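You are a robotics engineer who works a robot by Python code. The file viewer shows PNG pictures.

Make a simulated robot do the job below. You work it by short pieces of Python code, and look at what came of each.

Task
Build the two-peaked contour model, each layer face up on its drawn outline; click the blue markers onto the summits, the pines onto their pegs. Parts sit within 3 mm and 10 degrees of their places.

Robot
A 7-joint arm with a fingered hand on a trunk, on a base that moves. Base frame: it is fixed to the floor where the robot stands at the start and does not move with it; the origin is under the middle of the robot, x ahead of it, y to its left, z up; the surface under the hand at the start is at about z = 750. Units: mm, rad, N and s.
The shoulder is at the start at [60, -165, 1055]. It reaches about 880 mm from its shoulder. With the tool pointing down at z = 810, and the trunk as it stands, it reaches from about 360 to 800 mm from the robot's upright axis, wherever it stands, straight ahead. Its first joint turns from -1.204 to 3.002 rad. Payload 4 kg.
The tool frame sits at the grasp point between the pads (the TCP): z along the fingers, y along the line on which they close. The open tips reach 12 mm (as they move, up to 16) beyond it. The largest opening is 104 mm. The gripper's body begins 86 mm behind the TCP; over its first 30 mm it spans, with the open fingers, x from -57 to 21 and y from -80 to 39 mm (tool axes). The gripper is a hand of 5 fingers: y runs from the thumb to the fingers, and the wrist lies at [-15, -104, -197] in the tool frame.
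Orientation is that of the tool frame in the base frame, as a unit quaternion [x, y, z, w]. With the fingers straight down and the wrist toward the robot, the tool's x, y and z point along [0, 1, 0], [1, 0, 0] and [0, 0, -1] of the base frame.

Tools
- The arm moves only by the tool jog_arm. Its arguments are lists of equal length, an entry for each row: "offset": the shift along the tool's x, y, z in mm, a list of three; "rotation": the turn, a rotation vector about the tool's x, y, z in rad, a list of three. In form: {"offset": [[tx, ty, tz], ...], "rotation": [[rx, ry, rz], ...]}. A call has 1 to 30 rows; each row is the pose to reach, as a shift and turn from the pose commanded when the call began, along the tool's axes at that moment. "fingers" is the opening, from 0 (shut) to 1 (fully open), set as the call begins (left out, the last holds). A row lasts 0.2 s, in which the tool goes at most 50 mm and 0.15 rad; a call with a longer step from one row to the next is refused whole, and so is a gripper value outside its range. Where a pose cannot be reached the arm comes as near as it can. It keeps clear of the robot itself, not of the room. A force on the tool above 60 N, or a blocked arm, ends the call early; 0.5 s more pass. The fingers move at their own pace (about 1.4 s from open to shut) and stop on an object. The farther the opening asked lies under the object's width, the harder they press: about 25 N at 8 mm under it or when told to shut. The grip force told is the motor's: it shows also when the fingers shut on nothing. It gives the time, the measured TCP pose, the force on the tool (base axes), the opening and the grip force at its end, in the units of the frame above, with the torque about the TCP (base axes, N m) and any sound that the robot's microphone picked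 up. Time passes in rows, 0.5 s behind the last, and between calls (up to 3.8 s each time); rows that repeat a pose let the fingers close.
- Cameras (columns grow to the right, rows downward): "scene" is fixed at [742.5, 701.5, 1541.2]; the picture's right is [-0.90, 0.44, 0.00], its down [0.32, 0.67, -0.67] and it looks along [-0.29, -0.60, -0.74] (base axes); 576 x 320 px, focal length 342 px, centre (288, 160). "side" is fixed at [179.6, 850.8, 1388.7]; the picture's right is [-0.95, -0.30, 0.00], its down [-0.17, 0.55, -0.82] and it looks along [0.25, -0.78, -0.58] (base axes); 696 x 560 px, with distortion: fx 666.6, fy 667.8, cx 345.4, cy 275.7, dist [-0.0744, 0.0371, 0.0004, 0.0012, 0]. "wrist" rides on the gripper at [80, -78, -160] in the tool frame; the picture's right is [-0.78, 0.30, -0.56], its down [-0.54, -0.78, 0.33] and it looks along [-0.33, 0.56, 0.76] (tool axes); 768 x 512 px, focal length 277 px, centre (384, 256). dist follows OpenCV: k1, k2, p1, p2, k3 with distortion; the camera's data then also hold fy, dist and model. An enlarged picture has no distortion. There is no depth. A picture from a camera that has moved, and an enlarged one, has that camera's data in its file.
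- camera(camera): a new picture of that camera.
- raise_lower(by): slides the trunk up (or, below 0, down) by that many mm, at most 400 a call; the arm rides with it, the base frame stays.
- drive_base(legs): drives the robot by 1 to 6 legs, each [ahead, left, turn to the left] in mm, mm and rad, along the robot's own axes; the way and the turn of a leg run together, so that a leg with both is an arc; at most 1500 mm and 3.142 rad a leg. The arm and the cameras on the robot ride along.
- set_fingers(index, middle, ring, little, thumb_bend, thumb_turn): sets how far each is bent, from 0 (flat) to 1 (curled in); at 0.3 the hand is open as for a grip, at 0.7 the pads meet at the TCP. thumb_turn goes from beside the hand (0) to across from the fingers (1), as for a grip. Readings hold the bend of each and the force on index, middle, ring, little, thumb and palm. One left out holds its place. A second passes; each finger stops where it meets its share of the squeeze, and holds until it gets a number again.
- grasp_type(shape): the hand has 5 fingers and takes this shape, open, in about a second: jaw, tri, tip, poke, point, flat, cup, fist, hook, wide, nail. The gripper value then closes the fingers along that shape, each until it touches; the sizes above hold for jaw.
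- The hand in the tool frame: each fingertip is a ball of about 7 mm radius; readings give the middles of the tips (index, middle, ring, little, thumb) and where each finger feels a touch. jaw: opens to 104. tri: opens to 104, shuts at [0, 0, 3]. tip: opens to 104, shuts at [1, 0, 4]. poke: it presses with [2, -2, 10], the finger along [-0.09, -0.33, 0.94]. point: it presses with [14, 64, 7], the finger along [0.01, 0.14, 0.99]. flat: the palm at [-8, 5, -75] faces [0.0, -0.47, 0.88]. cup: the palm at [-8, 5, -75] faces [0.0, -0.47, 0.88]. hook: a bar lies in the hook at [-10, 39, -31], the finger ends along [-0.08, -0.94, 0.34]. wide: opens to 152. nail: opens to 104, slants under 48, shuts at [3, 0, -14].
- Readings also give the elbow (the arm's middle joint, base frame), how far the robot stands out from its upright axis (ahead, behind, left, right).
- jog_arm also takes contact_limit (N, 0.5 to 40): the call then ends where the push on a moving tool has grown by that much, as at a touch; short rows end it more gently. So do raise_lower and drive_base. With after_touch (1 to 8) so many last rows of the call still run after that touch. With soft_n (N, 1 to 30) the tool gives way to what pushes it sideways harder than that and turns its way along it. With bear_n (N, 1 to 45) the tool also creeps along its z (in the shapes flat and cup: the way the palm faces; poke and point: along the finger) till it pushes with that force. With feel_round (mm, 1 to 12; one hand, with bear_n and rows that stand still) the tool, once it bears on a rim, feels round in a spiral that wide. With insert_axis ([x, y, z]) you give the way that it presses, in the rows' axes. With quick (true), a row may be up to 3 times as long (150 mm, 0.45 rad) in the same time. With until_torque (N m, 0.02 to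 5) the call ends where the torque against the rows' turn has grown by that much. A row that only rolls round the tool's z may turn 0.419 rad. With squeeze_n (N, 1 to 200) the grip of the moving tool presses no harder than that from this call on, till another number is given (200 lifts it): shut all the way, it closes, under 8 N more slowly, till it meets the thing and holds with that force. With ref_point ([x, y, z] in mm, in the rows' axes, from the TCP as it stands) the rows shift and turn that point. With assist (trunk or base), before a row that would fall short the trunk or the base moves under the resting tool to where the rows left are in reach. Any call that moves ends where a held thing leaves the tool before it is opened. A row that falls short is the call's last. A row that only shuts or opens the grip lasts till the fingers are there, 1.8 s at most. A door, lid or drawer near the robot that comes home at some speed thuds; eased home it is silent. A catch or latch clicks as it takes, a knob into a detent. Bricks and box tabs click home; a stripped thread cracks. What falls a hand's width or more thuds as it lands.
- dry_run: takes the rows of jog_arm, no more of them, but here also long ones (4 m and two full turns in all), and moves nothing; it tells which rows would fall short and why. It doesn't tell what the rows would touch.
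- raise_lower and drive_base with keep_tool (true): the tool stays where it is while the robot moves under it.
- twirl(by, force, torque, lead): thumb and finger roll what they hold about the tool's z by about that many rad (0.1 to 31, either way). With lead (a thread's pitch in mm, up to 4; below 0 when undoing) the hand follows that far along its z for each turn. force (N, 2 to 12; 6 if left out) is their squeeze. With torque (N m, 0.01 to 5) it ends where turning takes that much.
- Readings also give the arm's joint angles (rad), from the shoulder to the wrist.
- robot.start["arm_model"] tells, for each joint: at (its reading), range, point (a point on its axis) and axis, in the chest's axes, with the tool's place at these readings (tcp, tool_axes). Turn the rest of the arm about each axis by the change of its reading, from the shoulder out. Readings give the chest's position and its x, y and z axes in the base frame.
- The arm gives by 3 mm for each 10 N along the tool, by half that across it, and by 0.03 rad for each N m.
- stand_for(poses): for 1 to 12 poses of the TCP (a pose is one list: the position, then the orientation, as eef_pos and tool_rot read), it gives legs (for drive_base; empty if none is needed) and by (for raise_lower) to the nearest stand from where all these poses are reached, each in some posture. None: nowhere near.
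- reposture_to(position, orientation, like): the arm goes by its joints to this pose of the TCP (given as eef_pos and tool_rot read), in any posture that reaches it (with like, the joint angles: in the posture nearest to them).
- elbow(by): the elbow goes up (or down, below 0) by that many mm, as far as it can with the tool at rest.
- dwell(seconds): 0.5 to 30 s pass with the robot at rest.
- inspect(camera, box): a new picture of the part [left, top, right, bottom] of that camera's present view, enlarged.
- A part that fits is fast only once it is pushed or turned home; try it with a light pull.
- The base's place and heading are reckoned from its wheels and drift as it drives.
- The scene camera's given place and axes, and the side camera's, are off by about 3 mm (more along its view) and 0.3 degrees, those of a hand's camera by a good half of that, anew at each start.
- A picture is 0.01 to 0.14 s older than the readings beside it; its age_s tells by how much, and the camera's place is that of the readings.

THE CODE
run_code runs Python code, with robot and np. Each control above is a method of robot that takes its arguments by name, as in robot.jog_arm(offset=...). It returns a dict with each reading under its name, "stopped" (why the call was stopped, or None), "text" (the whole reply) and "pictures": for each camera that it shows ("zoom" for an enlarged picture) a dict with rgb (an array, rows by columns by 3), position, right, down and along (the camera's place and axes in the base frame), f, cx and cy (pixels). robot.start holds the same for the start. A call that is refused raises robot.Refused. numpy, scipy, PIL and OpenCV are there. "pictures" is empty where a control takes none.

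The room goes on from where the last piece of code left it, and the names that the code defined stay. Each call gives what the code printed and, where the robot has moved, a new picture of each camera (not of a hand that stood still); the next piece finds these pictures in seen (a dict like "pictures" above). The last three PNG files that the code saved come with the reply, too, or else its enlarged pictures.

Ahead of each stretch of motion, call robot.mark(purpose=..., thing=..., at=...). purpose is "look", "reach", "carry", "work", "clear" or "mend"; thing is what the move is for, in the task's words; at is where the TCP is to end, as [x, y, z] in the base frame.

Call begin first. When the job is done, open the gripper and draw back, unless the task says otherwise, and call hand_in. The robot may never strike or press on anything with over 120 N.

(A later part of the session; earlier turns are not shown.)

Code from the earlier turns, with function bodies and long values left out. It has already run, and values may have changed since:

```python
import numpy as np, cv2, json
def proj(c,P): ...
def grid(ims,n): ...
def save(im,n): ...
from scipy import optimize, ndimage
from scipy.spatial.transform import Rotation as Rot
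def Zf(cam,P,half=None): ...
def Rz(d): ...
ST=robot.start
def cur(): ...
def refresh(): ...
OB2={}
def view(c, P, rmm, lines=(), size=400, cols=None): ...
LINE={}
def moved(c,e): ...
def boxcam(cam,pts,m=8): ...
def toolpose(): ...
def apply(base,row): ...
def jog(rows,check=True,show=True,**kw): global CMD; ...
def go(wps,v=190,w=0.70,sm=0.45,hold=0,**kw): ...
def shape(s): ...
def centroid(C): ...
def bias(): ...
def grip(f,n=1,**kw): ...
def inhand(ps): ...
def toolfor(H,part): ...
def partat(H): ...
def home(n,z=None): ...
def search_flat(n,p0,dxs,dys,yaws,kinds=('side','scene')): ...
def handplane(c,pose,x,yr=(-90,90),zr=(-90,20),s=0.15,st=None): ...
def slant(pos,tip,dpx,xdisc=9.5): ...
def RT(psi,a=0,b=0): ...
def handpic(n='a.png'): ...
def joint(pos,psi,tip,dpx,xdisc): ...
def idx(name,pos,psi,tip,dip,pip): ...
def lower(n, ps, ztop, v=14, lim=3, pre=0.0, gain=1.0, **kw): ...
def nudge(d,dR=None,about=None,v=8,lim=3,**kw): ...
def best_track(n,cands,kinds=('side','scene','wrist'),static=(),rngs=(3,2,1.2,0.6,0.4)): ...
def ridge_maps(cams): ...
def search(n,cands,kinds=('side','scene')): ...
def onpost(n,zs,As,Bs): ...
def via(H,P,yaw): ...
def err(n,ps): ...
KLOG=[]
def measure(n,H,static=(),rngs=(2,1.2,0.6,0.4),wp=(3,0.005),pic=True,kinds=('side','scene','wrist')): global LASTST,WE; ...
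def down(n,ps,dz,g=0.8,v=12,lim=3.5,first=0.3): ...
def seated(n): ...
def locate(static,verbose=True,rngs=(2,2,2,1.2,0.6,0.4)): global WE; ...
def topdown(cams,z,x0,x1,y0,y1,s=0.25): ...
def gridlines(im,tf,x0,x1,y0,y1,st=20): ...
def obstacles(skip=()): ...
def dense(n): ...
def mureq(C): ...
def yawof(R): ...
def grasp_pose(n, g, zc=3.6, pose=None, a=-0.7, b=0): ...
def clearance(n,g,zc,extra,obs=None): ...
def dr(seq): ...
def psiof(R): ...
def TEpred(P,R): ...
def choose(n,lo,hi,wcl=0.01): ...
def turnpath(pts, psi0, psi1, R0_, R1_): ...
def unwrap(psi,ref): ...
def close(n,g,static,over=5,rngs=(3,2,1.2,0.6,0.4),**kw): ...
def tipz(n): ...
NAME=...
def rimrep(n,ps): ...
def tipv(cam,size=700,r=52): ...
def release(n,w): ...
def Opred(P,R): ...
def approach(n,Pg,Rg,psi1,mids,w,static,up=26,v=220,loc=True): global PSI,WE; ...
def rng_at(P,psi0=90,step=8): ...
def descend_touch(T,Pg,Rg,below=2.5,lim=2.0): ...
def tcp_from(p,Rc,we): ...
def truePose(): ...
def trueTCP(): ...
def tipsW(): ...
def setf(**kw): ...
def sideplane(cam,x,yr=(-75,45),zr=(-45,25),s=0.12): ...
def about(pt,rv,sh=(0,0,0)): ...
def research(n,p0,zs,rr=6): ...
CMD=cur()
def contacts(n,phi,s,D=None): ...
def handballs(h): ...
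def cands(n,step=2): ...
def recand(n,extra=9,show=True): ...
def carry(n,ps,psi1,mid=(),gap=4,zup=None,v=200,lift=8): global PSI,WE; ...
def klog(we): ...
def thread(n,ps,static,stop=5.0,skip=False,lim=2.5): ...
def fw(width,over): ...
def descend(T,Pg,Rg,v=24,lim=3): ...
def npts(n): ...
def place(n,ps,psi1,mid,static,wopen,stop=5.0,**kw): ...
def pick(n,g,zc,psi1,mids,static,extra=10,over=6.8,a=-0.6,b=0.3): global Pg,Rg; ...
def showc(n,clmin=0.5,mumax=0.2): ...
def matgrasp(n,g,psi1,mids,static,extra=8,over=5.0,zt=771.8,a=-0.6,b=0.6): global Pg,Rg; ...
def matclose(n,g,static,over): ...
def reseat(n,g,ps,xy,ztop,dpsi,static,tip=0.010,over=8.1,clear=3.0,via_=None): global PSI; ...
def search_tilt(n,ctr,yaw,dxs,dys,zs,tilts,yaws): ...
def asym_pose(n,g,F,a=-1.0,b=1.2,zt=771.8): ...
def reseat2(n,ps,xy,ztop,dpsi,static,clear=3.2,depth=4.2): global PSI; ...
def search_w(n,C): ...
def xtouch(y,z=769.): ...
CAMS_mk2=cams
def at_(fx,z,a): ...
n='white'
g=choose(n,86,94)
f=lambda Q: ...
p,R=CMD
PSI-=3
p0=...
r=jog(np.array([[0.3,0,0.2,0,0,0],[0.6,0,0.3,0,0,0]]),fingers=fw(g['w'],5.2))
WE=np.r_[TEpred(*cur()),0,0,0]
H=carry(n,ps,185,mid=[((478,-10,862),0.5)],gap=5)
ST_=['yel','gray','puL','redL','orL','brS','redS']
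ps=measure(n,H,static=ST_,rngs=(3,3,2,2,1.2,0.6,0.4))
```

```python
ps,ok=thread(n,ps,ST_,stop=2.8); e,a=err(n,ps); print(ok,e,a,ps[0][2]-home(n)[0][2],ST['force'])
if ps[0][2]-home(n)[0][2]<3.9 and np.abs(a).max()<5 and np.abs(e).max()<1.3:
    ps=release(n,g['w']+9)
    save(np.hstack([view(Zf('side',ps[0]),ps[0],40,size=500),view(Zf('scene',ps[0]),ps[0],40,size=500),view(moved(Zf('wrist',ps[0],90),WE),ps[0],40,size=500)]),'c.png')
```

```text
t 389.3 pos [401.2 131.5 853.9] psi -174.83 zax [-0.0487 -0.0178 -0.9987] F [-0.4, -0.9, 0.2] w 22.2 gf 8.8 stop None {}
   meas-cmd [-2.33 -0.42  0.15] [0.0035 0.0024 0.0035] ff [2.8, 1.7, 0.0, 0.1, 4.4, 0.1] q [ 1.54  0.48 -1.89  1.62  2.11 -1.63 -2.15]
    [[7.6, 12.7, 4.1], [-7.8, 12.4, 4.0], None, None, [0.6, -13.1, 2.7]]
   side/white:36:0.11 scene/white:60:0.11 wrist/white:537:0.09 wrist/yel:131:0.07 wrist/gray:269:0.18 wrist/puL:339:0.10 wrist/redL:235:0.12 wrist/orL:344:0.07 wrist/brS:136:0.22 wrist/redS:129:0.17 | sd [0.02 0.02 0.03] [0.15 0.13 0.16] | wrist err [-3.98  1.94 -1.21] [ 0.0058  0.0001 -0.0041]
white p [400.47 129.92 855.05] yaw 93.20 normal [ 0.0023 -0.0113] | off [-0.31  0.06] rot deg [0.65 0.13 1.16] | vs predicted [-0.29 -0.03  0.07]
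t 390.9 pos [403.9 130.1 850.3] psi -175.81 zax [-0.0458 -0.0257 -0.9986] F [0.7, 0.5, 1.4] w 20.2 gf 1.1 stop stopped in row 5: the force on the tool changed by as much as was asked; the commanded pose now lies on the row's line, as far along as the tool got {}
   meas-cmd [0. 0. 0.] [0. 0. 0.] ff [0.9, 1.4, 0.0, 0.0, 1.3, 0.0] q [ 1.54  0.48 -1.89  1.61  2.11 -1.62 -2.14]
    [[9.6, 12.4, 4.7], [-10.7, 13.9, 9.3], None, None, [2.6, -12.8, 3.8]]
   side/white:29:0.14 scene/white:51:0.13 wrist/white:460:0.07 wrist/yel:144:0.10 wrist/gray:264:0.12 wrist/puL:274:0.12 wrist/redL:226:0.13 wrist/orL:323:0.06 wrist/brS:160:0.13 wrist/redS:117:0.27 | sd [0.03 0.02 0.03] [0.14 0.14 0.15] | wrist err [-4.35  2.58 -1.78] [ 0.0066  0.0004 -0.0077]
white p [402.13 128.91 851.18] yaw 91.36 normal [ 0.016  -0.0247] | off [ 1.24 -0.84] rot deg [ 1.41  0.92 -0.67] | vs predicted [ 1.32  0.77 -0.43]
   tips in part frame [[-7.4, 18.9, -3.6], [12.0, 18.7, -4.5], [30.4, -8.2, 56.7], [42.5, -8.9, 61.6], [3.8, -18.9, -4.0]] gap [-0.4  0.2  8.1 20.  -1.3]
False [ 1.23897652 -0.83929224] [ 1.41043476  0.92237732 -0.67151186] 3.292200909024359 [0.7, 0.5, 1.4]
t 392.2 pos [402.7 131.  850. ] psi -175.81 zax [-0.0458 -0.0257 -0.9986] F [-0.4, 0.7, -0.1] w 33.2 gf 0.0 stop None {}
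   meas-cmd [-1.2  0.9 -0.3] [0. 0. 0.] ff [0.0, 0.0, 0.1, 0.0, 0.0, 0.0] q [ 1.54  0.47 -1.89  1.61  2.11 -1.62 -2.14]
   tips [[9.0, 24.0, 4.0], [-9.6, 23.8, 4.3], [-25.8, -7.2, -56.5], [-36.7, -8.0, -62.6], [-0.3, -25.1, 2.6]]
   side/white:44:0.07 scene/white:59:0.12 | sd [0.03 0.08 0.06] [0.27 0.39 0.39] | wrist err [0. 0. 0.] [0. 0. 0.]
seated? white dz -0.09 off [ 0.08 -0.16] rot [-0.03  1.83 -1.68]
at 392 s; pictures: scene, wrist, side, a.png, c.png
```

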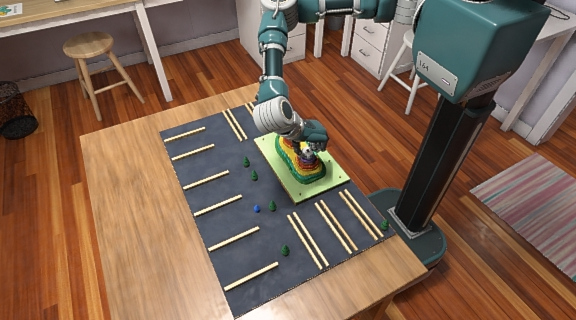

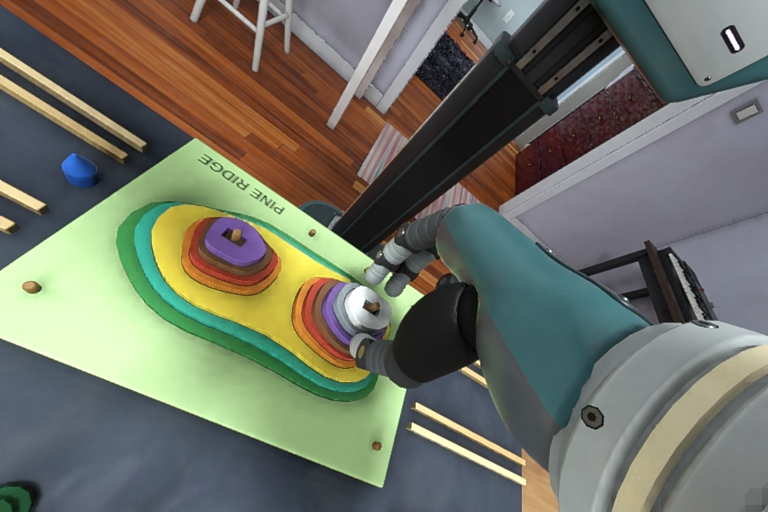

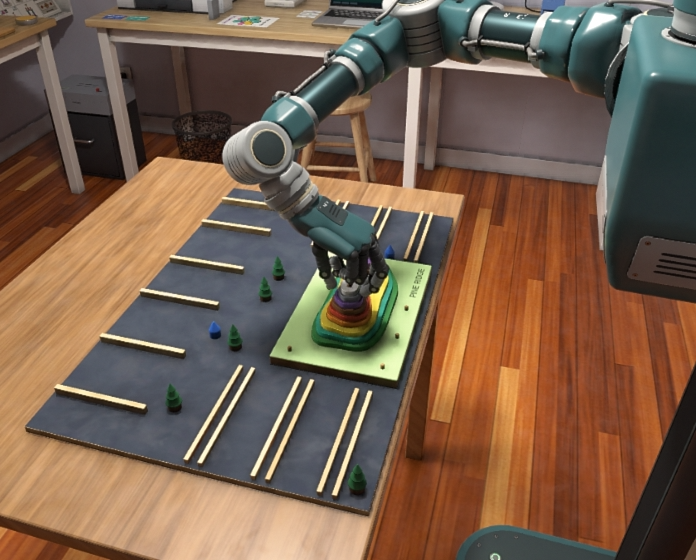

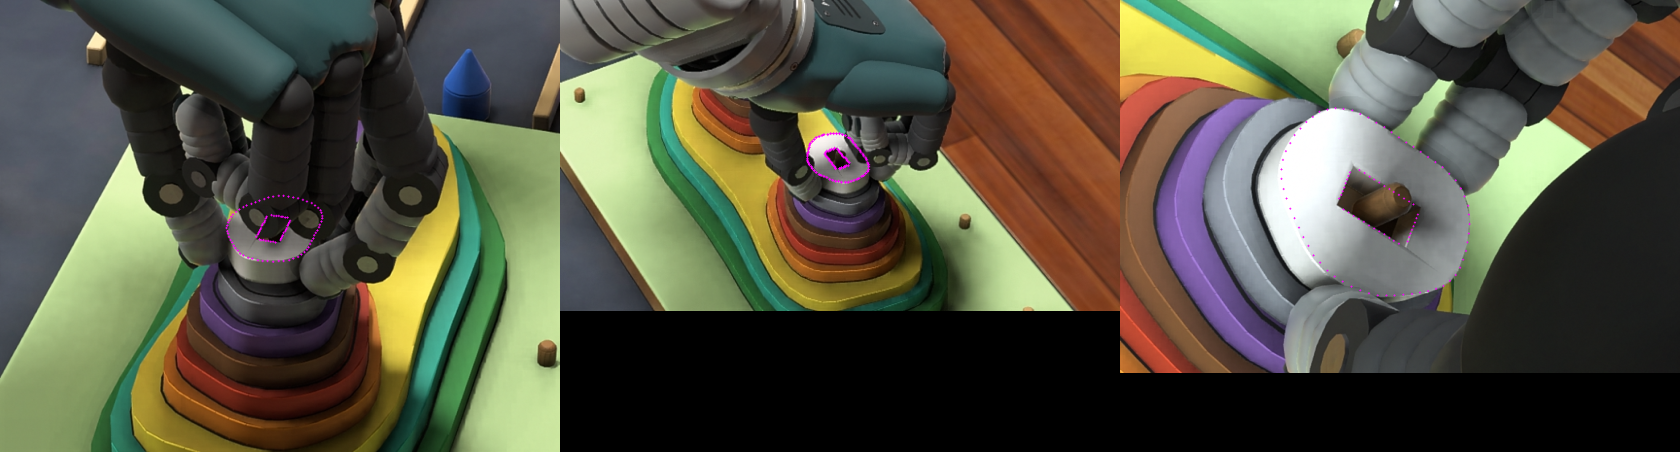

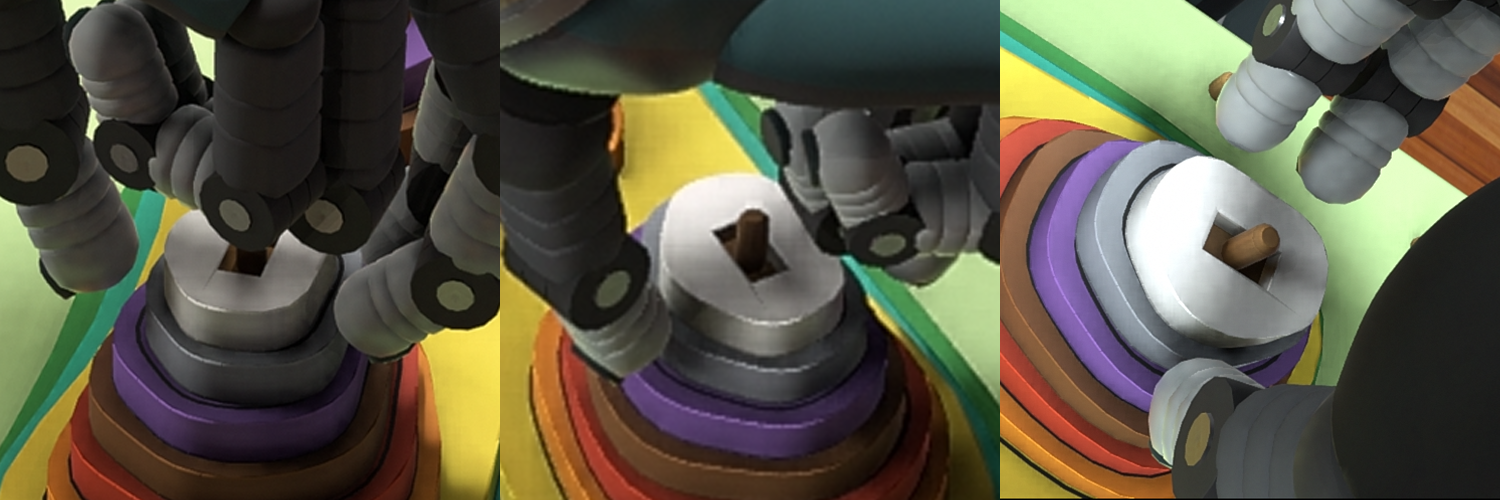

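```python
SHAPE={'mk':[(8.25,0,8.25,11.3),(8.25,11.3,1.0,25.3)],
       'pine':[(10.8,11.6,3.5,26.5),(8.3,22.6,2.5,36),(5.3,33.2,0.4,44)]}
def cls(rgb,kind):
    rgb=rgb.astype(float); R_,G_,B_=rgb[...,0],rgb[...,1],rgb[...,2]; s=R_+G_+B_+25
    return (B_-np.maximum(R_,0.75*G_)*1.0-0.12*G_)/s if kind=='mk' else (G_-np.maximum(R_,B_)*0.6-np.minimum(R_,B_)*0.4)/s
def silh(c,pose,pieces,step=0.6):
    p,R=pose; t=np.linspace(0,2*np.pi,72,endpoint=False); polys=[]; out=[]
    for k,(r0,z0,r1,z1) in enumerate(pieces):
        Q=np.r_[np.c_[np.cos(t),np.sin(t),0*t],np.c_[np.cos(t),np.sin(t),0*t+1]]   # unit dir and fraction
        L=np.c_[Q[:,:2]*(r0+(r1-r0)*Q[:,2:]),z0+(z1-z0)*Q[:,2]]; uv=proj(c,p+L@R.T)
        h=cv2.convexHull(uv.astype(np.float32),returnPoints=False).ravel(); polys.append(uv[h].astype(np.float32)); ctr=uv[h].mean(0)
        for a,b in zip(h,np.roll(h,-1)):
            m=max(1,int(round(np.linalg.norm(L[a]-L[b])/step))); d=uv[b]-uv[a]; nn=np.array([d[1],-d[0]]); nn/=np.linalg.norm(nn)+1e-9
            if nn@(uv[a]-ctr)<0: nn=-nn
            for f in (np.arange(m)+0.5)/m: out.append((k,Q[a]*(1-f)+Q[b]*f,nn))
    K=np.array([o[0] for o in out]); Q=np.array([o[1] for o in out]); Nn=np.array([o[2] for o in out])
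    uv=proj(c,p+locpts(K,Q,pieces)@R.T); sc=c['f']/((p-c['position'])@c['along'])
    ok=np.array([all(cv2.pointPolygonTest(polys[j],(float(u[0]+0.5*sc*n_[0]),float(u[1]+0.5*sc*n_[1])),True)<-0.15*sc for j in range(len(pieces)) if j!=k) for k,u,n_ in zip(K,uv,Nn)])
    return K[ok],Q[ok],Nn[ok],sc
def locpts(K,Q,pieces):
    A=np.array(pieces)[K]; return np.c_[Q[:,:2]*(A[:,0]+(A[:,2]-A[:,0])*Q[:,2])[:,None],A[:,1]+(A[:,3]-A[:,1])*Q[:,2]]
def occballs():
    T_,R_=truePose(); tp=np.array(ST['fingertips']); B=[]
    for j,sg in((0,1),(1,1),(4,-1)):
        for s in (0,5,10,15,20,26): B.append((*(tp[j]+[0,sg*s*0.66,-s*0.75]),7.6+0.05*s))
    return np.c_[T_+np.array(B)[:,:3]@R_.T,np.array(B)[:,3]]
def sfind(c,pose,kind,pieces,rng,occ=None):
    K,Q,Nn,sc=silh(c,pose,pieces); P=pose[0]+locpts(K,Q,pieces)@pose[1].T; uv=proj(c,P); ok=np.ones(len(K),bool)
    if occ is not None:
        d=P-c['position']; L=np.linalg.norm(d,axis=1); d/=L[:,None]
        for b in occ:
            v=b[:3]-c['position']; al=d@v; pr=np.sqrt(np.maximum(v@v-al**2,0)); ok&=~((pr<b[3])&(al<L+3))
    s=np.arange(-rng-1.2,rng+1.21,0.1); X=uv[:,None]+s[None,:,None]*sc*Nn[:,None]; h,w=c['rgb'].shape[:2]
    ok&=(X.min((1,2))>1)&(X[...,0].max(1)<w-2)&(X[...,1].max(1)<h-2)
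    im=cv2.remap(c['rgb'],X[...,0].astype(np.float32),X[...,1].astype(np.float32),cv2.INTER_LINEAR).astype(float); v=cls(im,kind)
    I=[];U=[]
    for i in np.where(ok)[0]:
        st=v[i,:-16]-v[i,16:]; idx=np.arange(4,len(st)-4); j=idx[np.argmax(st[idx]*(1-0.15*np.abs(s[idx+8])/rng))]
        if st[j]<0.07 or v[i,j]<0.13 or v[i,j+16]>0.17: continue
        a=im[i,max(j-2,0):j+1].mean(0); b=im[i,j+16:j+19].mean(0); dd=b-a
        if np.linalg.norm(dd)<12: continue
        f=np.clip((im[i,j:j+17]-a)@dd/(dd@dd),0,1); e=s[j]+0.1*((1-f).sum()-0.5)
        I.append(i); U.append(uv[i]+e*sc*Nn[i])
    I=np.array(I,int); return K[I],Q[I],Nn[I],np.array(U).reshape(-1,2),sc
def sfit(cams,pose,kind,rngs=(3,2,1.2,0.7),pp=(3,3,3,0.05),occ=None,shape=False,verbose=True):
    pieces=np.array(SHAPE[kind],float); x=np.zeros(5+(pieces.size if shape else 0))
    gp=lambda x:(pose[0]+x[:3],Rot.from_rotvec([x[3],x[4],0]).as_matrix()@pose[1]); gs=lambda x:pieces+(x[5:].reshape(-1,4) if shape else 0)
    for rng in rngs:
        ms=[(k,c,*sfind(c,gp(x),kind,gs(x),rng,occ)) for k,c in cams]; ms=[m for m in ms if len(m[2])]
        def res(x,det=False):
            p,R=gp(x); r=[((U-proj(c,p+locpts(K,Q,gs(x))@R.T))*Nn).sum(1)/sc/(1 if det else {'side':0.12,'scene':0.2,'wrist':0.15}[k]) for k,c,K,Q,Nn,U,sc in ms]
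            return r if det else np.concatenate(r+[x[:3]/pp[:3],x[3:5]/pp[3],x[5:]/0.6])
        def rob(x):
            r=res(x); m=len(r)-len(x); f=max(1.0,rng*2); r[:m]=np.sign(r[:m])*f*np.sqrt(np.log1p((r[:m]/f)**2))*0.5; return r
        s=optimize.least_squares(rob,x,x_scale=np.r_[1,1,1,.03,.03,np.ones(len(x)-5)],max_nfev=25); x=s.x
    sd=np.sqrt(np.diag(np.linalg.inv(s.jac.T@s.jac))); p,R=gp(x)
    global SFN,SFM; SFN=sum(len(m[2]) for m in ms); SFM=ms
    if verbose: print('  ',' '.join(f'{m[0]}:{len(e)}:{np.median(e):.2f}/{np.median(np.abs(e)):.2f}' for m,e in zip(ms,res(x,True))),'| p',p.round(2),'tilt',np.degrees(R[:2,2]).round(1),'sd',sd[:3].round(2),np.degrees(sd[3:5]).round(1))
    return ((p,R),gs(x)) if shape else (p,R)
def sview(cams,pose,kind,size=450,r=26,extra=()):
    ims=[]
    for k,c in cams:
        ctr=pose[0]+pose[1][:,2]*(10 if kind=='mk' else 18); im=view(c,ctr,r,list(extra),size,[(255,255,0)]*len(extra)); K,Q,Nn,sc=silh(c,pose,SHAPE[kind],1.0)
        dist=(ctr-c['position'])@c['along']; rr=r*c['f']/dist; kk=size/(2*rr); u0=proj(c,ctr)[0]
        for q in (proj(c,pose[0]+locpts(K,Q,SHAPE[kind])@pose[1].T)-u0+rr)*kk-0.5: cv2.circle(im,(int(round(q[0])),int(round(q[1]))),1,(255,0,255),-1)
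        ims.append(im)
    return ims
I3=np.eye(3); SP={}; ims=[]
cams=list(zip(['side','scene'],CAMS_mk2)); (ps2,sh)=sfit(cams,(np.array([395.7,-82,759.9]),I3),'mk',pp=(3,3,0.02,0.001),shape=True); print(sh.round(2)); SP['mk2']=ps2
ims+=sview(cams,ps2,'mk')
P=np.r_[OB2['mk1'][:2],759.9]; cams=[(k,Zf(k,P+[0,0,10])) for k in('side','scene')]; (ps1,sh)=sfit(cams,(P,I3),'mk',pp=(3,3,0.02,0.001),shape=True); print(sh.round(2)); SP['mk1']=ps1
ims+=sview(cams,ps1,'mk')
for m in ['pine1','pine2']:
    P=np.r_[OB2[m][:2],759.9]; cams=[(k,Zf(k,P+[0,0,20])) for k in('side','scene')]; (q,sh)=sfit(cams,(P,I3),'pine',pp=(3,3,0.02,0.001),shape=True); print(m,sh.round(2).tolist()); SP[m]=q
    ims+=sview(cams,q,'pine')
save(grid(ims,4),'a.png')
```

```text
side:154:-0.04/0.07 scene:190:0.13/0.15 | p [395.75 -82.37 759.9 ] tilt [-0. -0.] sd [0.03 0.08 0.02] [0.1 0.1]
[[ 8.43  0.24  8.46 12.35]
 [ 8.57 11.95  1.26 25.75]]
   side:190:-0.02/0.05 scene:200:0.07/0.13 | p [587.24 195.34 759.9 ] tilt [-0. -0.] sd [0.03 0.05 0.02] [0.1 0.1]
[[ 8.25 -0.36  8.23 12.57]
 [ 8.3  12.3   1.25 25.71]]
   side:235:-0.02/0.07 scene:195:0.01/0.16 | p [572.36 341.91 759.9 ] tilt [0. 0.] sd [0.04 0.05 0.02] [0.1 0.1]
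pine1 [[10.69, 11.23, 2.81, 26.14], [8.35, 21.82, 1.29, 35.34], [5.37, 31.98, 0.32, 42.92]]
   side:239:-0.00/0.06 scene:205:-0.01/0.12 | p [547.78 210.12 759.89] tilt [-0. -0.] sd [0.04 0.06 0.02] [0.1 0.1]
pine2 [[10.73, 11.24, 2.67, 26.04], [8.34, 21.93, 1.17, 35.28], [5.38, 32.02, 0.48, 42.58]]
at 392 s; pictures: a.png
```

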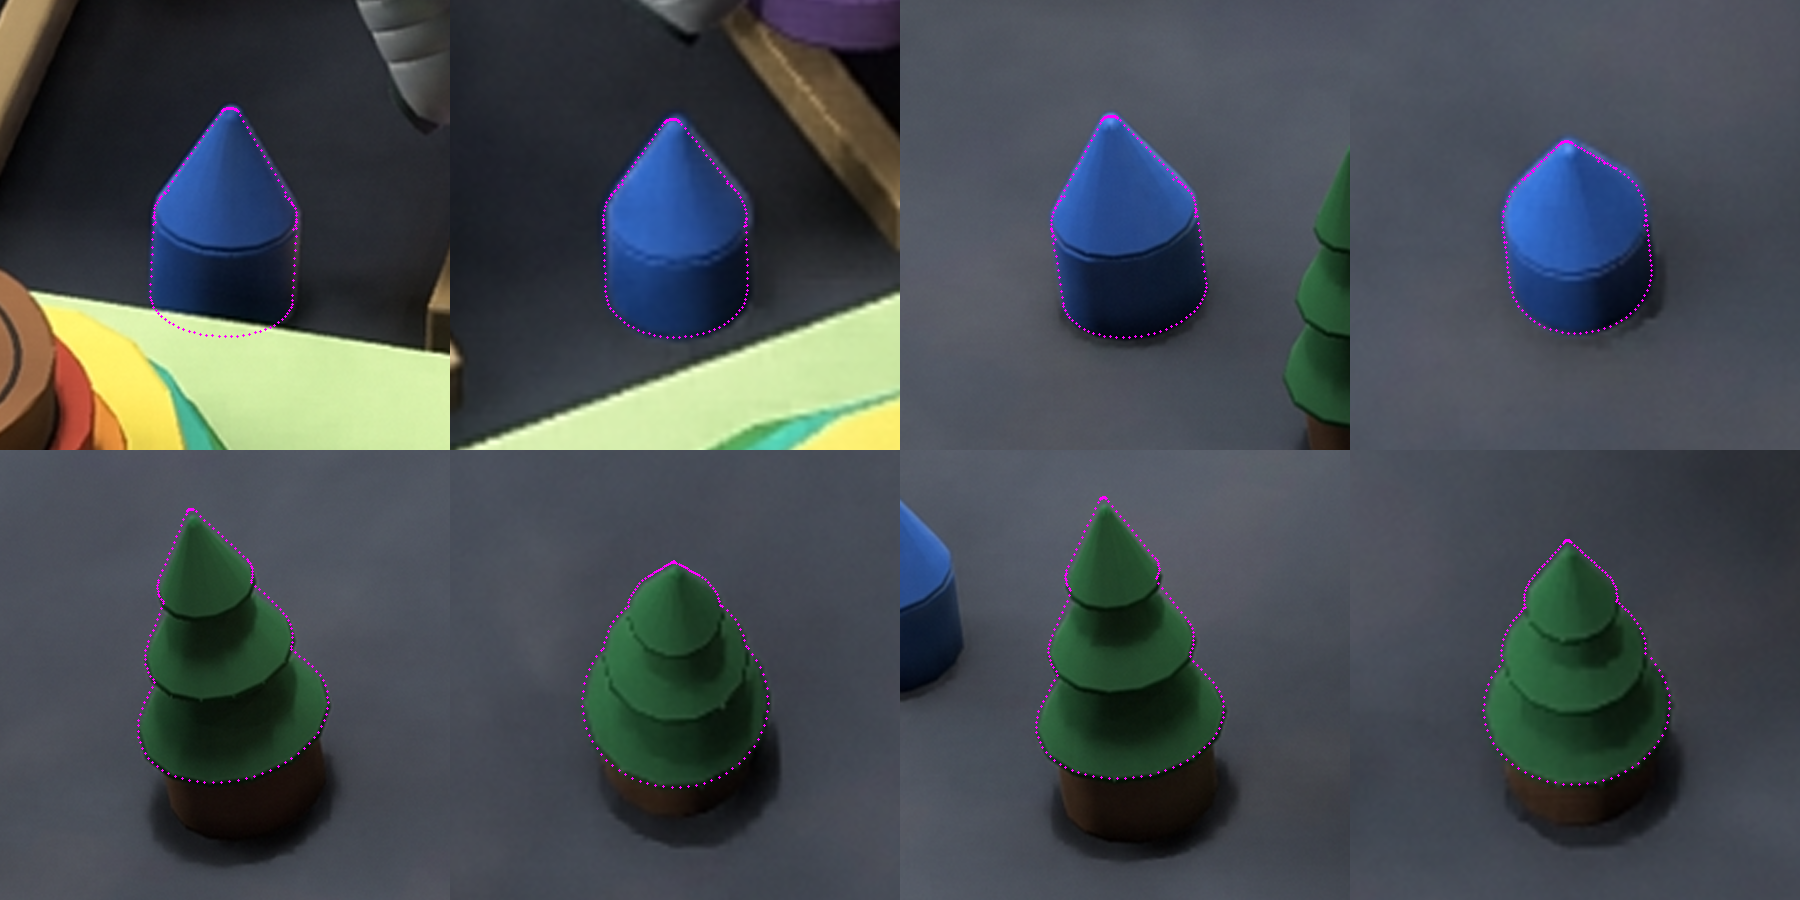

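```python
SHAPE['mk']=[(8.3,0,8.3,12.2),(8.35,12.1,1.25,25.7)]
SHAPE['pine']=[(10.7,11.2,2.75,26.1),(8.35,21.9,1.2,35.3),(5.38,32.0,0.4,42.7)]
for m in ['pine3','pine4','pine5']:
    P=np.r_[OB2[m][:2],759.9]; cams=[(k,Zf(k,P+[0,0,20])) for k in('side','scene')]; print(m,end=''); SP[m]=sfit(cams,(P,I3),'pine',pp=(3,3,0.02,0.001))
NAME.update(mk1='blue marker',mk2='blue marker',**{f'pine{i}':'pine' for i in range(1,6)})
def kindof(m): return 'mk' if m[:2]=='mk' else 'pine'
def wcam(P,half=75): return moved(Zf('wrist',P,half),WE)
def slocate(m,pic=True):
    # wrist camera against a standing object of known place; the height leans on the arm's own numbers
    global WE
    refresh(); k=kindof(m); WE=np.r_[TEpred(*cur()),0,0,0]
    T0=trueTCP(); Tm=(T0+(cur()[0]+Opred(*cur()))+(CMD[0]+Opred(*CMD)+[0,0,-0.7]))/3; WE[:3]+=Tm-T0
    cams=[('wrist',wcam(SP[m][0]+[0,0,12 if k=='mk' else 20],85))]
    q=sfit(cams,SP[m],k,rngs=(4,3,2,1.2,0.7),pp=(4,4,0.35,0.002),occ=None)
    if pic: save(np.hstack(sview(cams,q,k,560)+[tipv('side',560,40),tipv('scene',560,40)]),'a.png')
    if SFN>50: WE[:3]-=q[0]-SP[m][0]
    print('   wrist shift',(SP[m][0]-q[0]).round(2),SFN); return trueTCP()
def sgrasp(m,psi,h,yc=1.3):
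    R=RT(psi,0,0); return SP[m][0]+[0,0,h]-R@np.array([0,yc,3.5]),R
m='mk1'; Pg,Rg=sgrasp(m,80,9.0); p=CMD[0]; print(Pg)
T=approach(m,Pg,Rg,80,[(p+[0,0,12],0,45),(p+[6,2,26],0.04,120),((505,160,868),0.55)],24,[],up=28,loc=False)
T=slocate(m); print('to go',Pg-T)
```

```text
pine3   side:244:0.01/0.07 scene:223:0.01/0.14 | p [552.13  90.41 759.89] tilt [-0. -0.] sd [0.03 0.05 0.02] [0.1 0.1]
pine4   side:246:0.01/0.08 scene:228:0.01/0.14 | p [554.31  30.58 759.9 ] tilt [-0. -0.] sd [0.03 0.05 0.02] [0.1 0.1]
pine5   side:218:0.02/0.10 scene:194:0.02/0.16 | p [311.56 390.23 759.9 ] tilt [-0. -0.] sd [0.03 0.04 0.02] [0.1 0.1]
[587.01771983 194.05912524 772.40257615]
t 396.4 pos [587.8 192.4 798.9] psi 79.79 zax [-0.0023 -0.0038 -1.    ] F [0.4, -0.5, -0.1] w 22.7 gf 0.2 stop None {}
   meas-cmd [-0.5   0.05 -0.84] [-0.0038  0.0023 -0.0037] ff [0.0, 0.0, 0.1, 0.0, 0.1, 0.0] q [ 1.48  0.48 -1.95  1.3   2.16 -0.66 -0.93]
   to go [-1.300e-01  1.000e-02 -2.813e+01] [[8.4, 17.5, 3.5], [-9.2, 17.8, 4.1], [-25.0, -7.7, -55.2], [-36.0, -8.1, -62.1], [0.2, -18.8, 3.1]]
   wrist:200:-0.06/0.10 | p [587.63 195.68 759.41] tilt [-0.  -0.1] sd [0.16 0.11 0.3 ] [0.1 0.1]
   wrist shift [-0.39 -0.34  0.49] 200
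to go [  0.48345605   0.29969399 -27.95429739]
at 396 s; pictures: scene, wrist, side, a.png
```

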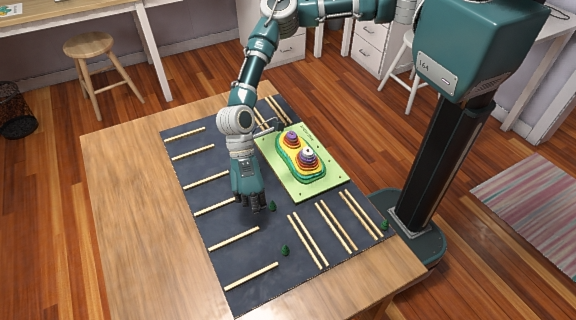

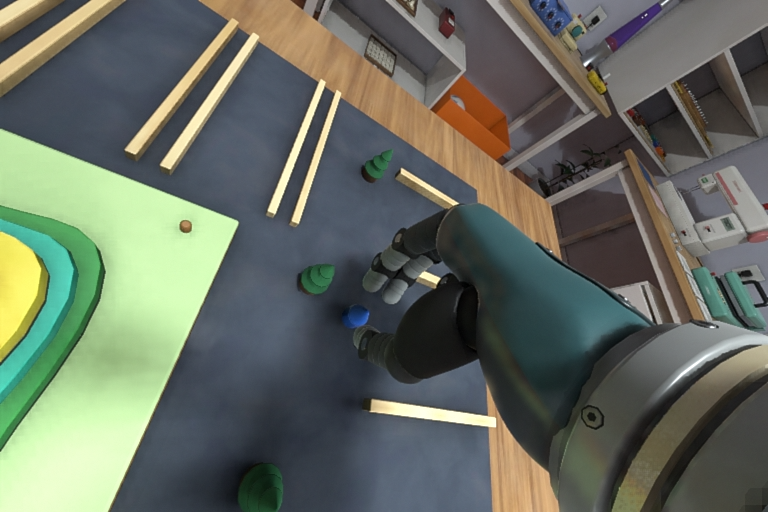

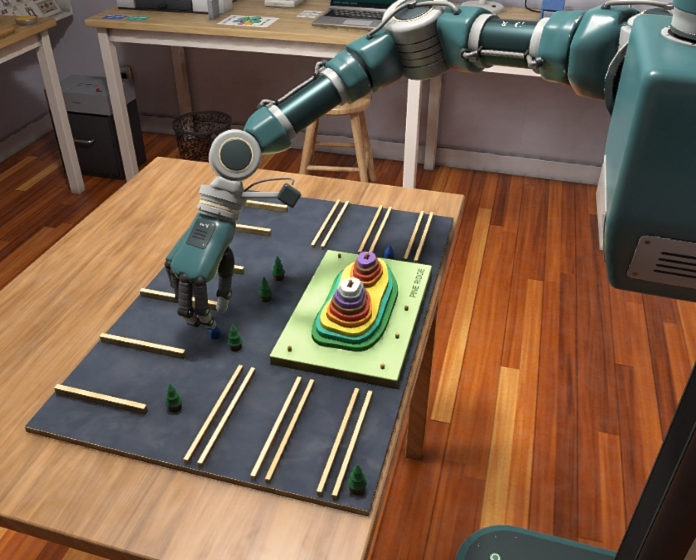

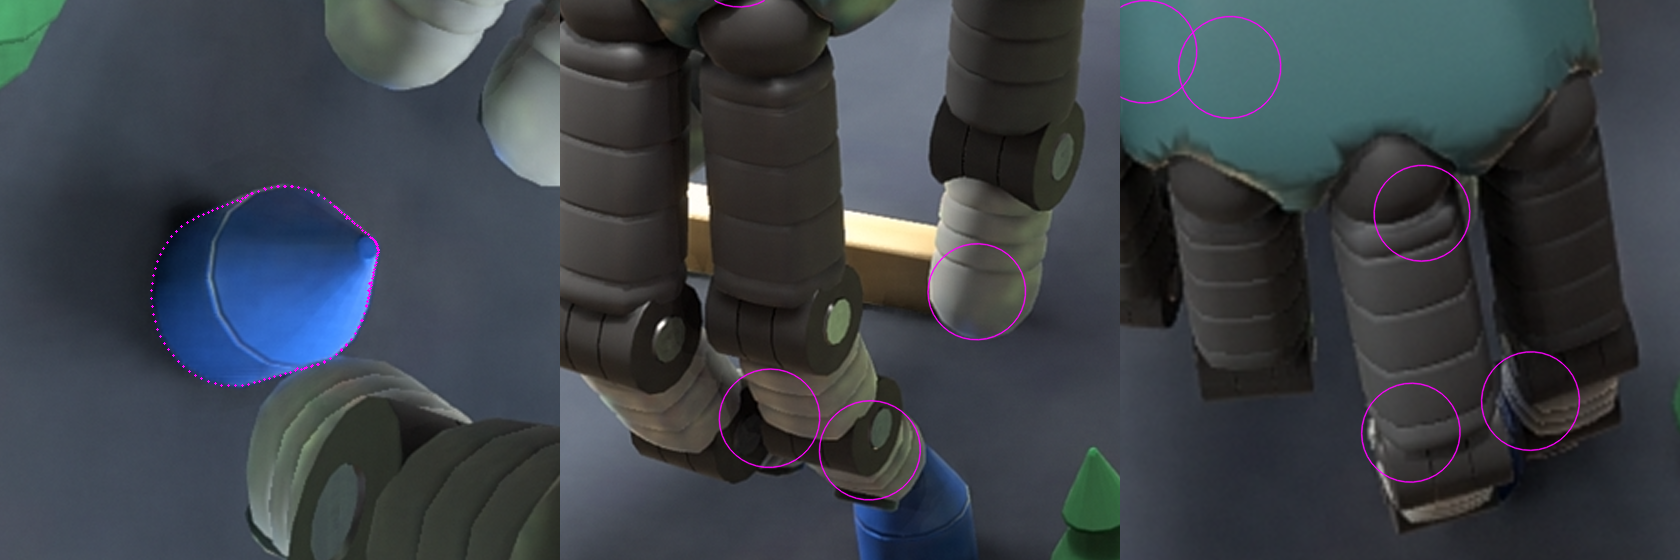

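```python
T_,R_=truePose(); Rc=Rg@R_.T@CMD[1]; d=Pg-T_; p=CMD[0]
r=go([(p+d*[1,1,0.45],Rc,25),(p+d+[0,0,2.5],Rc,25),(p+d,Rc,10)],sm=0.3,hold=2,contact_limit=3); print(r.get('touch'),r.get('mean force'))
T=slocate(m); print('left',Pg-T, (tipsW()-SP[m][0])[[0,1,4]].round(1))
```

```text
t 398.6 pos [588.2 192.9 770.5] psi 80.36 zax [-0.0018  0.0022 -1.    ] F [-1.0, -0.5, 1.0] w 22.7 gf 0.0 stop None {}
   meas-cmd [-0.58  0.26 -1.28] [-0.0006  0.0031  0.0025] ff [0.0, 0.1, 0.1, 0.1, 0.0, 0.1] q [ 1.41  0.46 -1.92  1.23  2.16 -0.66 -0.99]
None [-0.01, -0.17, 0.24]
   wrist:182:-0.02/0.08 | p [587.39 195.82 759.68] tilt [-0.1 -0. ] sd [0.18 0.12 0.29] [0.1 0.1]
   wrist shift [-0.15 -0.48  0.22] 182
left [-0.41953005  0.0637765   0.1270729 ] [[ -5.2  17.3   8.8]
 [ 12.2  14.6   8.2]
 [ -3.2 -19.8   9.3]]
at 399 s; pictures: scene, wrist, side, a.png
```

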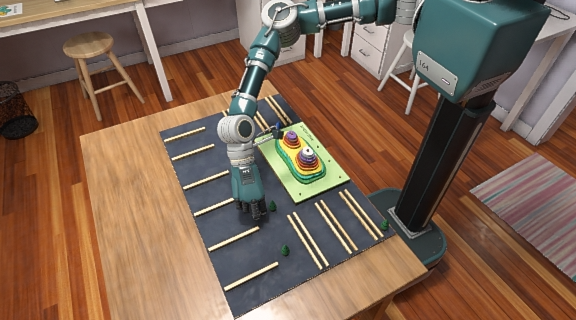

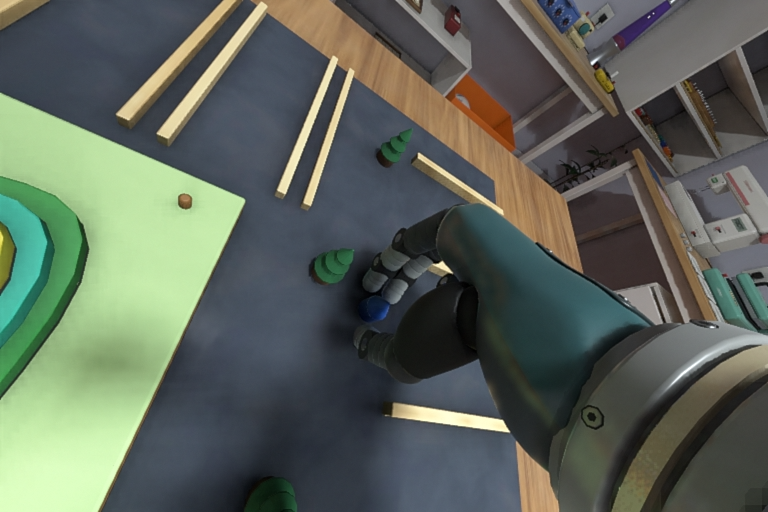

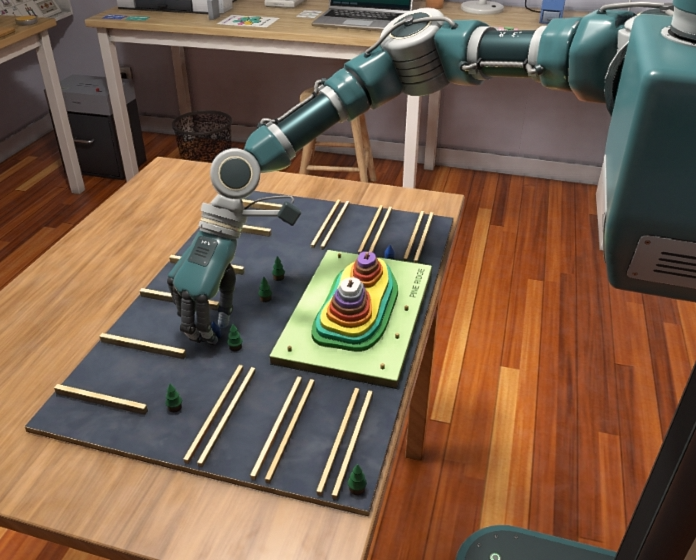

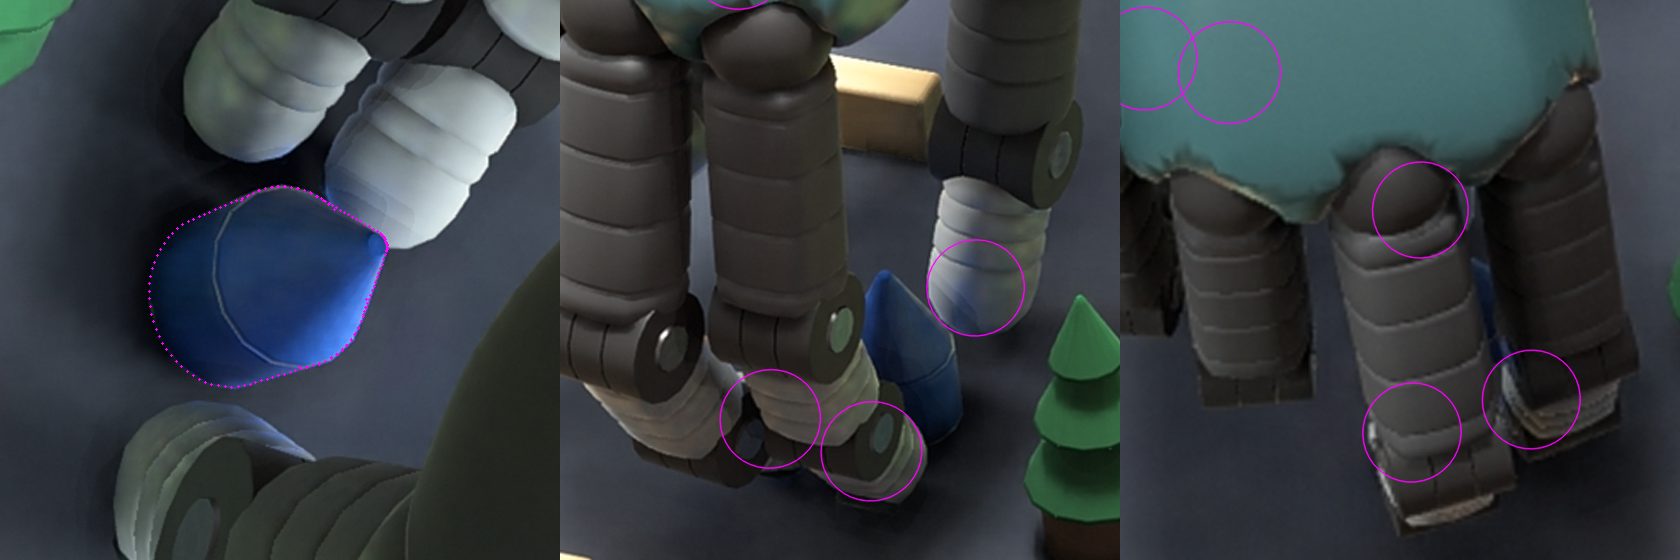

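```python
def smeasure(m,p0,static=(),pp=(3,3,2,0.06),rngs=(3,2,1.2,0.7),tgt=None,pic=True):
    k=kindof(m); refresh()
    if static: locate(static,verbose=False)
    ctr=p0[0]+p0[1][:,2]*(10 if k=='mk' else 18)
    cams=[('side',Zf('side',ctr)),('scene',Zf('scene',ctr)),('wrist',wcam(ctr,85))]; occ=occballs()
    q=sfit(cams,p0,k,rngs=rngs,pp=pp,occ=occ)
    if pic:
        ex=[np.array([tgt,tgt+[0,0,8]])] if tgt is not None else []
        save(np.hstack(sview(cams,q,k,560,30,ex)),'a.png')
    print('   tips in its frame',((tipsW()-q[0])@q[1])[[0,1,4]].round(1).tolist())
    return q
r=jog(np.array([[0,0,0.3,0,0,0],[0,0,0.6,0,0,0]]),fingers=fw(13.8,8.5)); print(r['fingertips'],r.get('touch'))
q=smeasure(m,SP[m],pp=(3,3,0.5,0.06))
```

```text
t 400.2 pos [588.2 192.7 770.4] psi 80.36 zax [-0.0018  0.0022 -1.    ] F [-0.5, -0.2, 1.3] w 10.3 gf 15.1 stop None {}
   meas-cmd [-0.58  0.05 -0.78] [-0.0006  0.0031  0.0025] ff [8.2, 6.9, 0.1, 0.0, 12.4, 0.0] q [ 1.41  0.46 -1.92  1.23  2.16 -0.66 -0.99]
[[8.7, 11.3, 3.5], [-8.7, 10.7, 4.1], [-25.1, -7.0, -61.0], [-35.8, -6.9, -66.9], [-0.6, -11.3, 1.4]] [[5.9, 9.2, 4.4], [-4.9, 7.6, 6.3], None, None, [0.2, -6.0, 2.5]]
   side:50:-0.02/0.16 wrist:122:-0.02/0.09 | p [587.68 194.29 761.01] tilt [ 2.1 11.8] sd [0.08 0.13 0.08] [0.5 0.3]
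   tips in its frame [[-7.3, 10.3, 9.7], [9.8, 6.9, 9.0], [-1.9, -13.5, 7.1]]
at 400 s; pictures: scene, wrist, side, a.png
```

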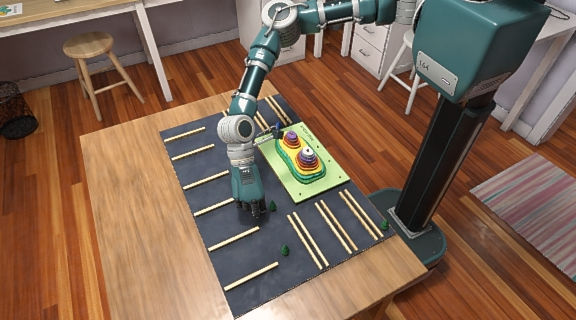

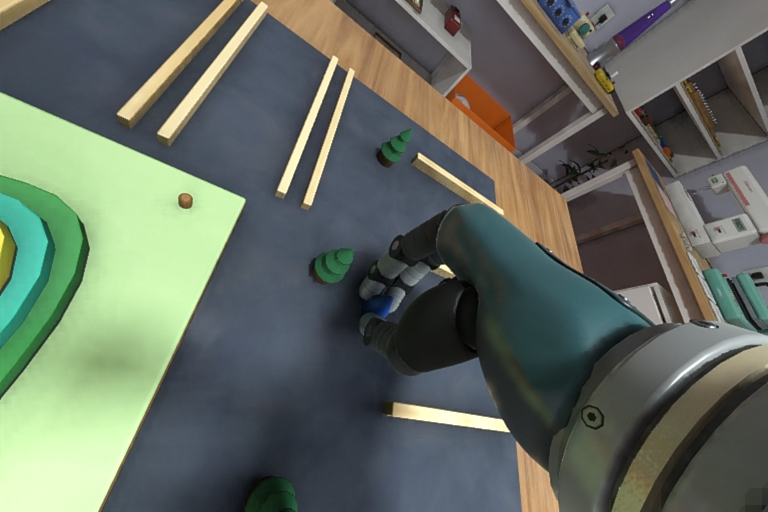

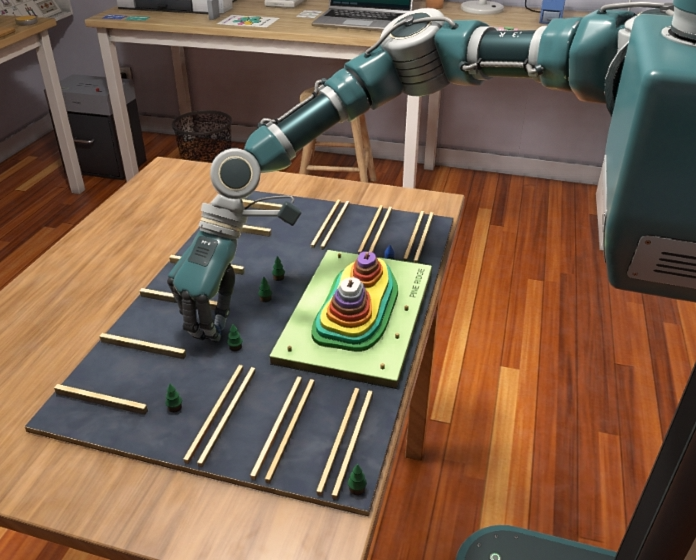

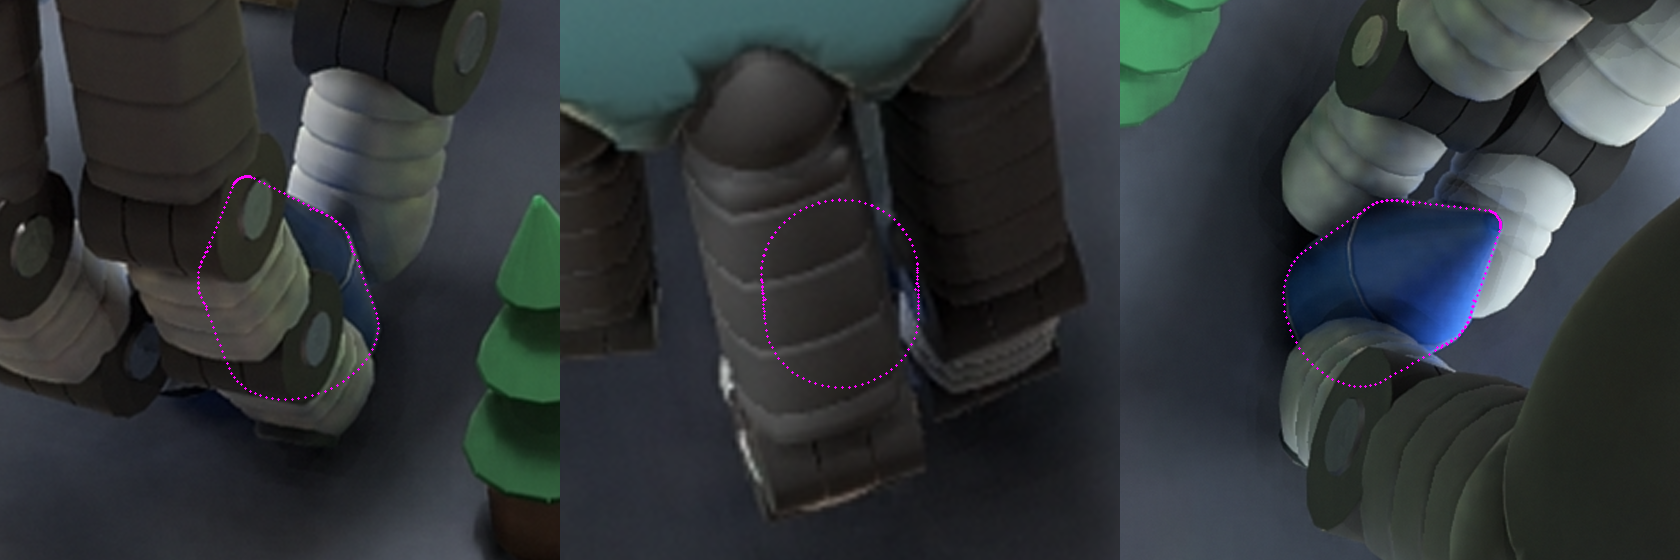

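```python
def upright(Rm):
    z=Rm[:,2]; v=np.cross(z,[0,0,1.]); return Rot.from_rotvec(v/(np.linalg.norm(v)+1e-12)*np.arccos(np.clip(z[2],-1,1))).as_matrix()
def scarry(m,q,seat,tip,psi1,mid=(),gap=4,zup=None,v=200,lift=8,up2=30):
    global PSI,WE
    T,Rt=truePose(); Ht=(Rt.T@(q[0]-T),Rt.T@q[1]); R1=Rz(psi1-PSI)@upright(q[1])@Rt; P1=np.r_[seat[:2],tip+gap]-R1@Ht[0]; P1=P1-Opred(P1,R1)
    p=CMD[0]; zup=zup or P1[2]+12
    robot.mark(purpose='carry',thing=NAME[m],at=(P1+[0,0,seat[2]-tip-gap]).tolist())
    pts=[(p+[0,0,lift],0,35),(p+[0,0,up2],0.0,130)]+list(mid)+[(np.r_[P1[:2]+0.1*(p-P1)[:2]*min(1,200/np.linalg.norm((p-P1)[:2])),zup],0.97),(P1,1,80)]
    r=go(turnpath(pts,PSI,psi1,CMD[1],R1),v=v); PSI=psi1; print(r['fingertips'][:2],r['fingertips'][4],r.get('touch'))
    WE=np.r_[TEpred(*cur()),0,0,0]; Tn,Rn=CMD[0]+Opred(*CMD),CMD[1]
    return Tn+Rn@Ht[0],Rn@Ht[1]
seatA=np.r_[OB2['postA'][:2],847.9]; seatB=np.r_[OB2['postB'][:2],831.9]
q0=scarry(m,q,seatA,855.9,0,mid=[((565,180,845),0.22)],gap=5)
STA=['yel','gray','puL','redL','orL','brS','redS','teal']
q=smeasure(m,q0,static=STA,rngs=(4,3,2,1.2,0.7),tgt=seatA); print('off',(q[0]-seatA).round(2))
```

```text
t 405.8 pos [399.1 127.6 870.9] psi 0.5 zax [ 2.068e-01 -5.000e-04 -9.784e-01] F [-0.3, 0.3, 0.0] w 10.4 gf 15.1 stop None {}
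   meas-cmd [-1.45 -0.19 -0.11] [-0.0021  0.0004  0.0021] ff [10.6, 12.2, 0.0, 0.0, 10.9, 0.0] q [-0.02  0.25 -0.51  2.5  -0.23 -1.63  0.49]
[[7.7, 9.6, 3.0], [-10.0, 11.8, 2.9]] [-0.6, -11.3, 1.4] [[4.9, 7.7, 3.8], [-6.9, 8.5, 4.8], None, None, [-0.8, -6.6, 1.2]]
   TCP error by wrist camera [0.28 0.32 0.74] 1278
   side:70:-0.05/0.06 scene:41:0.03/0.06 wrist:107:0.02/0.05 | p [401.49 128.1  861.64] tilt [-1.2 -2.4] sd [0.12 0.11 0.06] [0.4 0.4]
   tips in its frame [[-8.6, 8.1, 9.1], [9.1, 7.4, 10.3], [-3.7, -13.8, 7.1]]
off [ 0.73 -1.85 13.74]
at 406 s; pictures: scene, wrist, side, a.png
```

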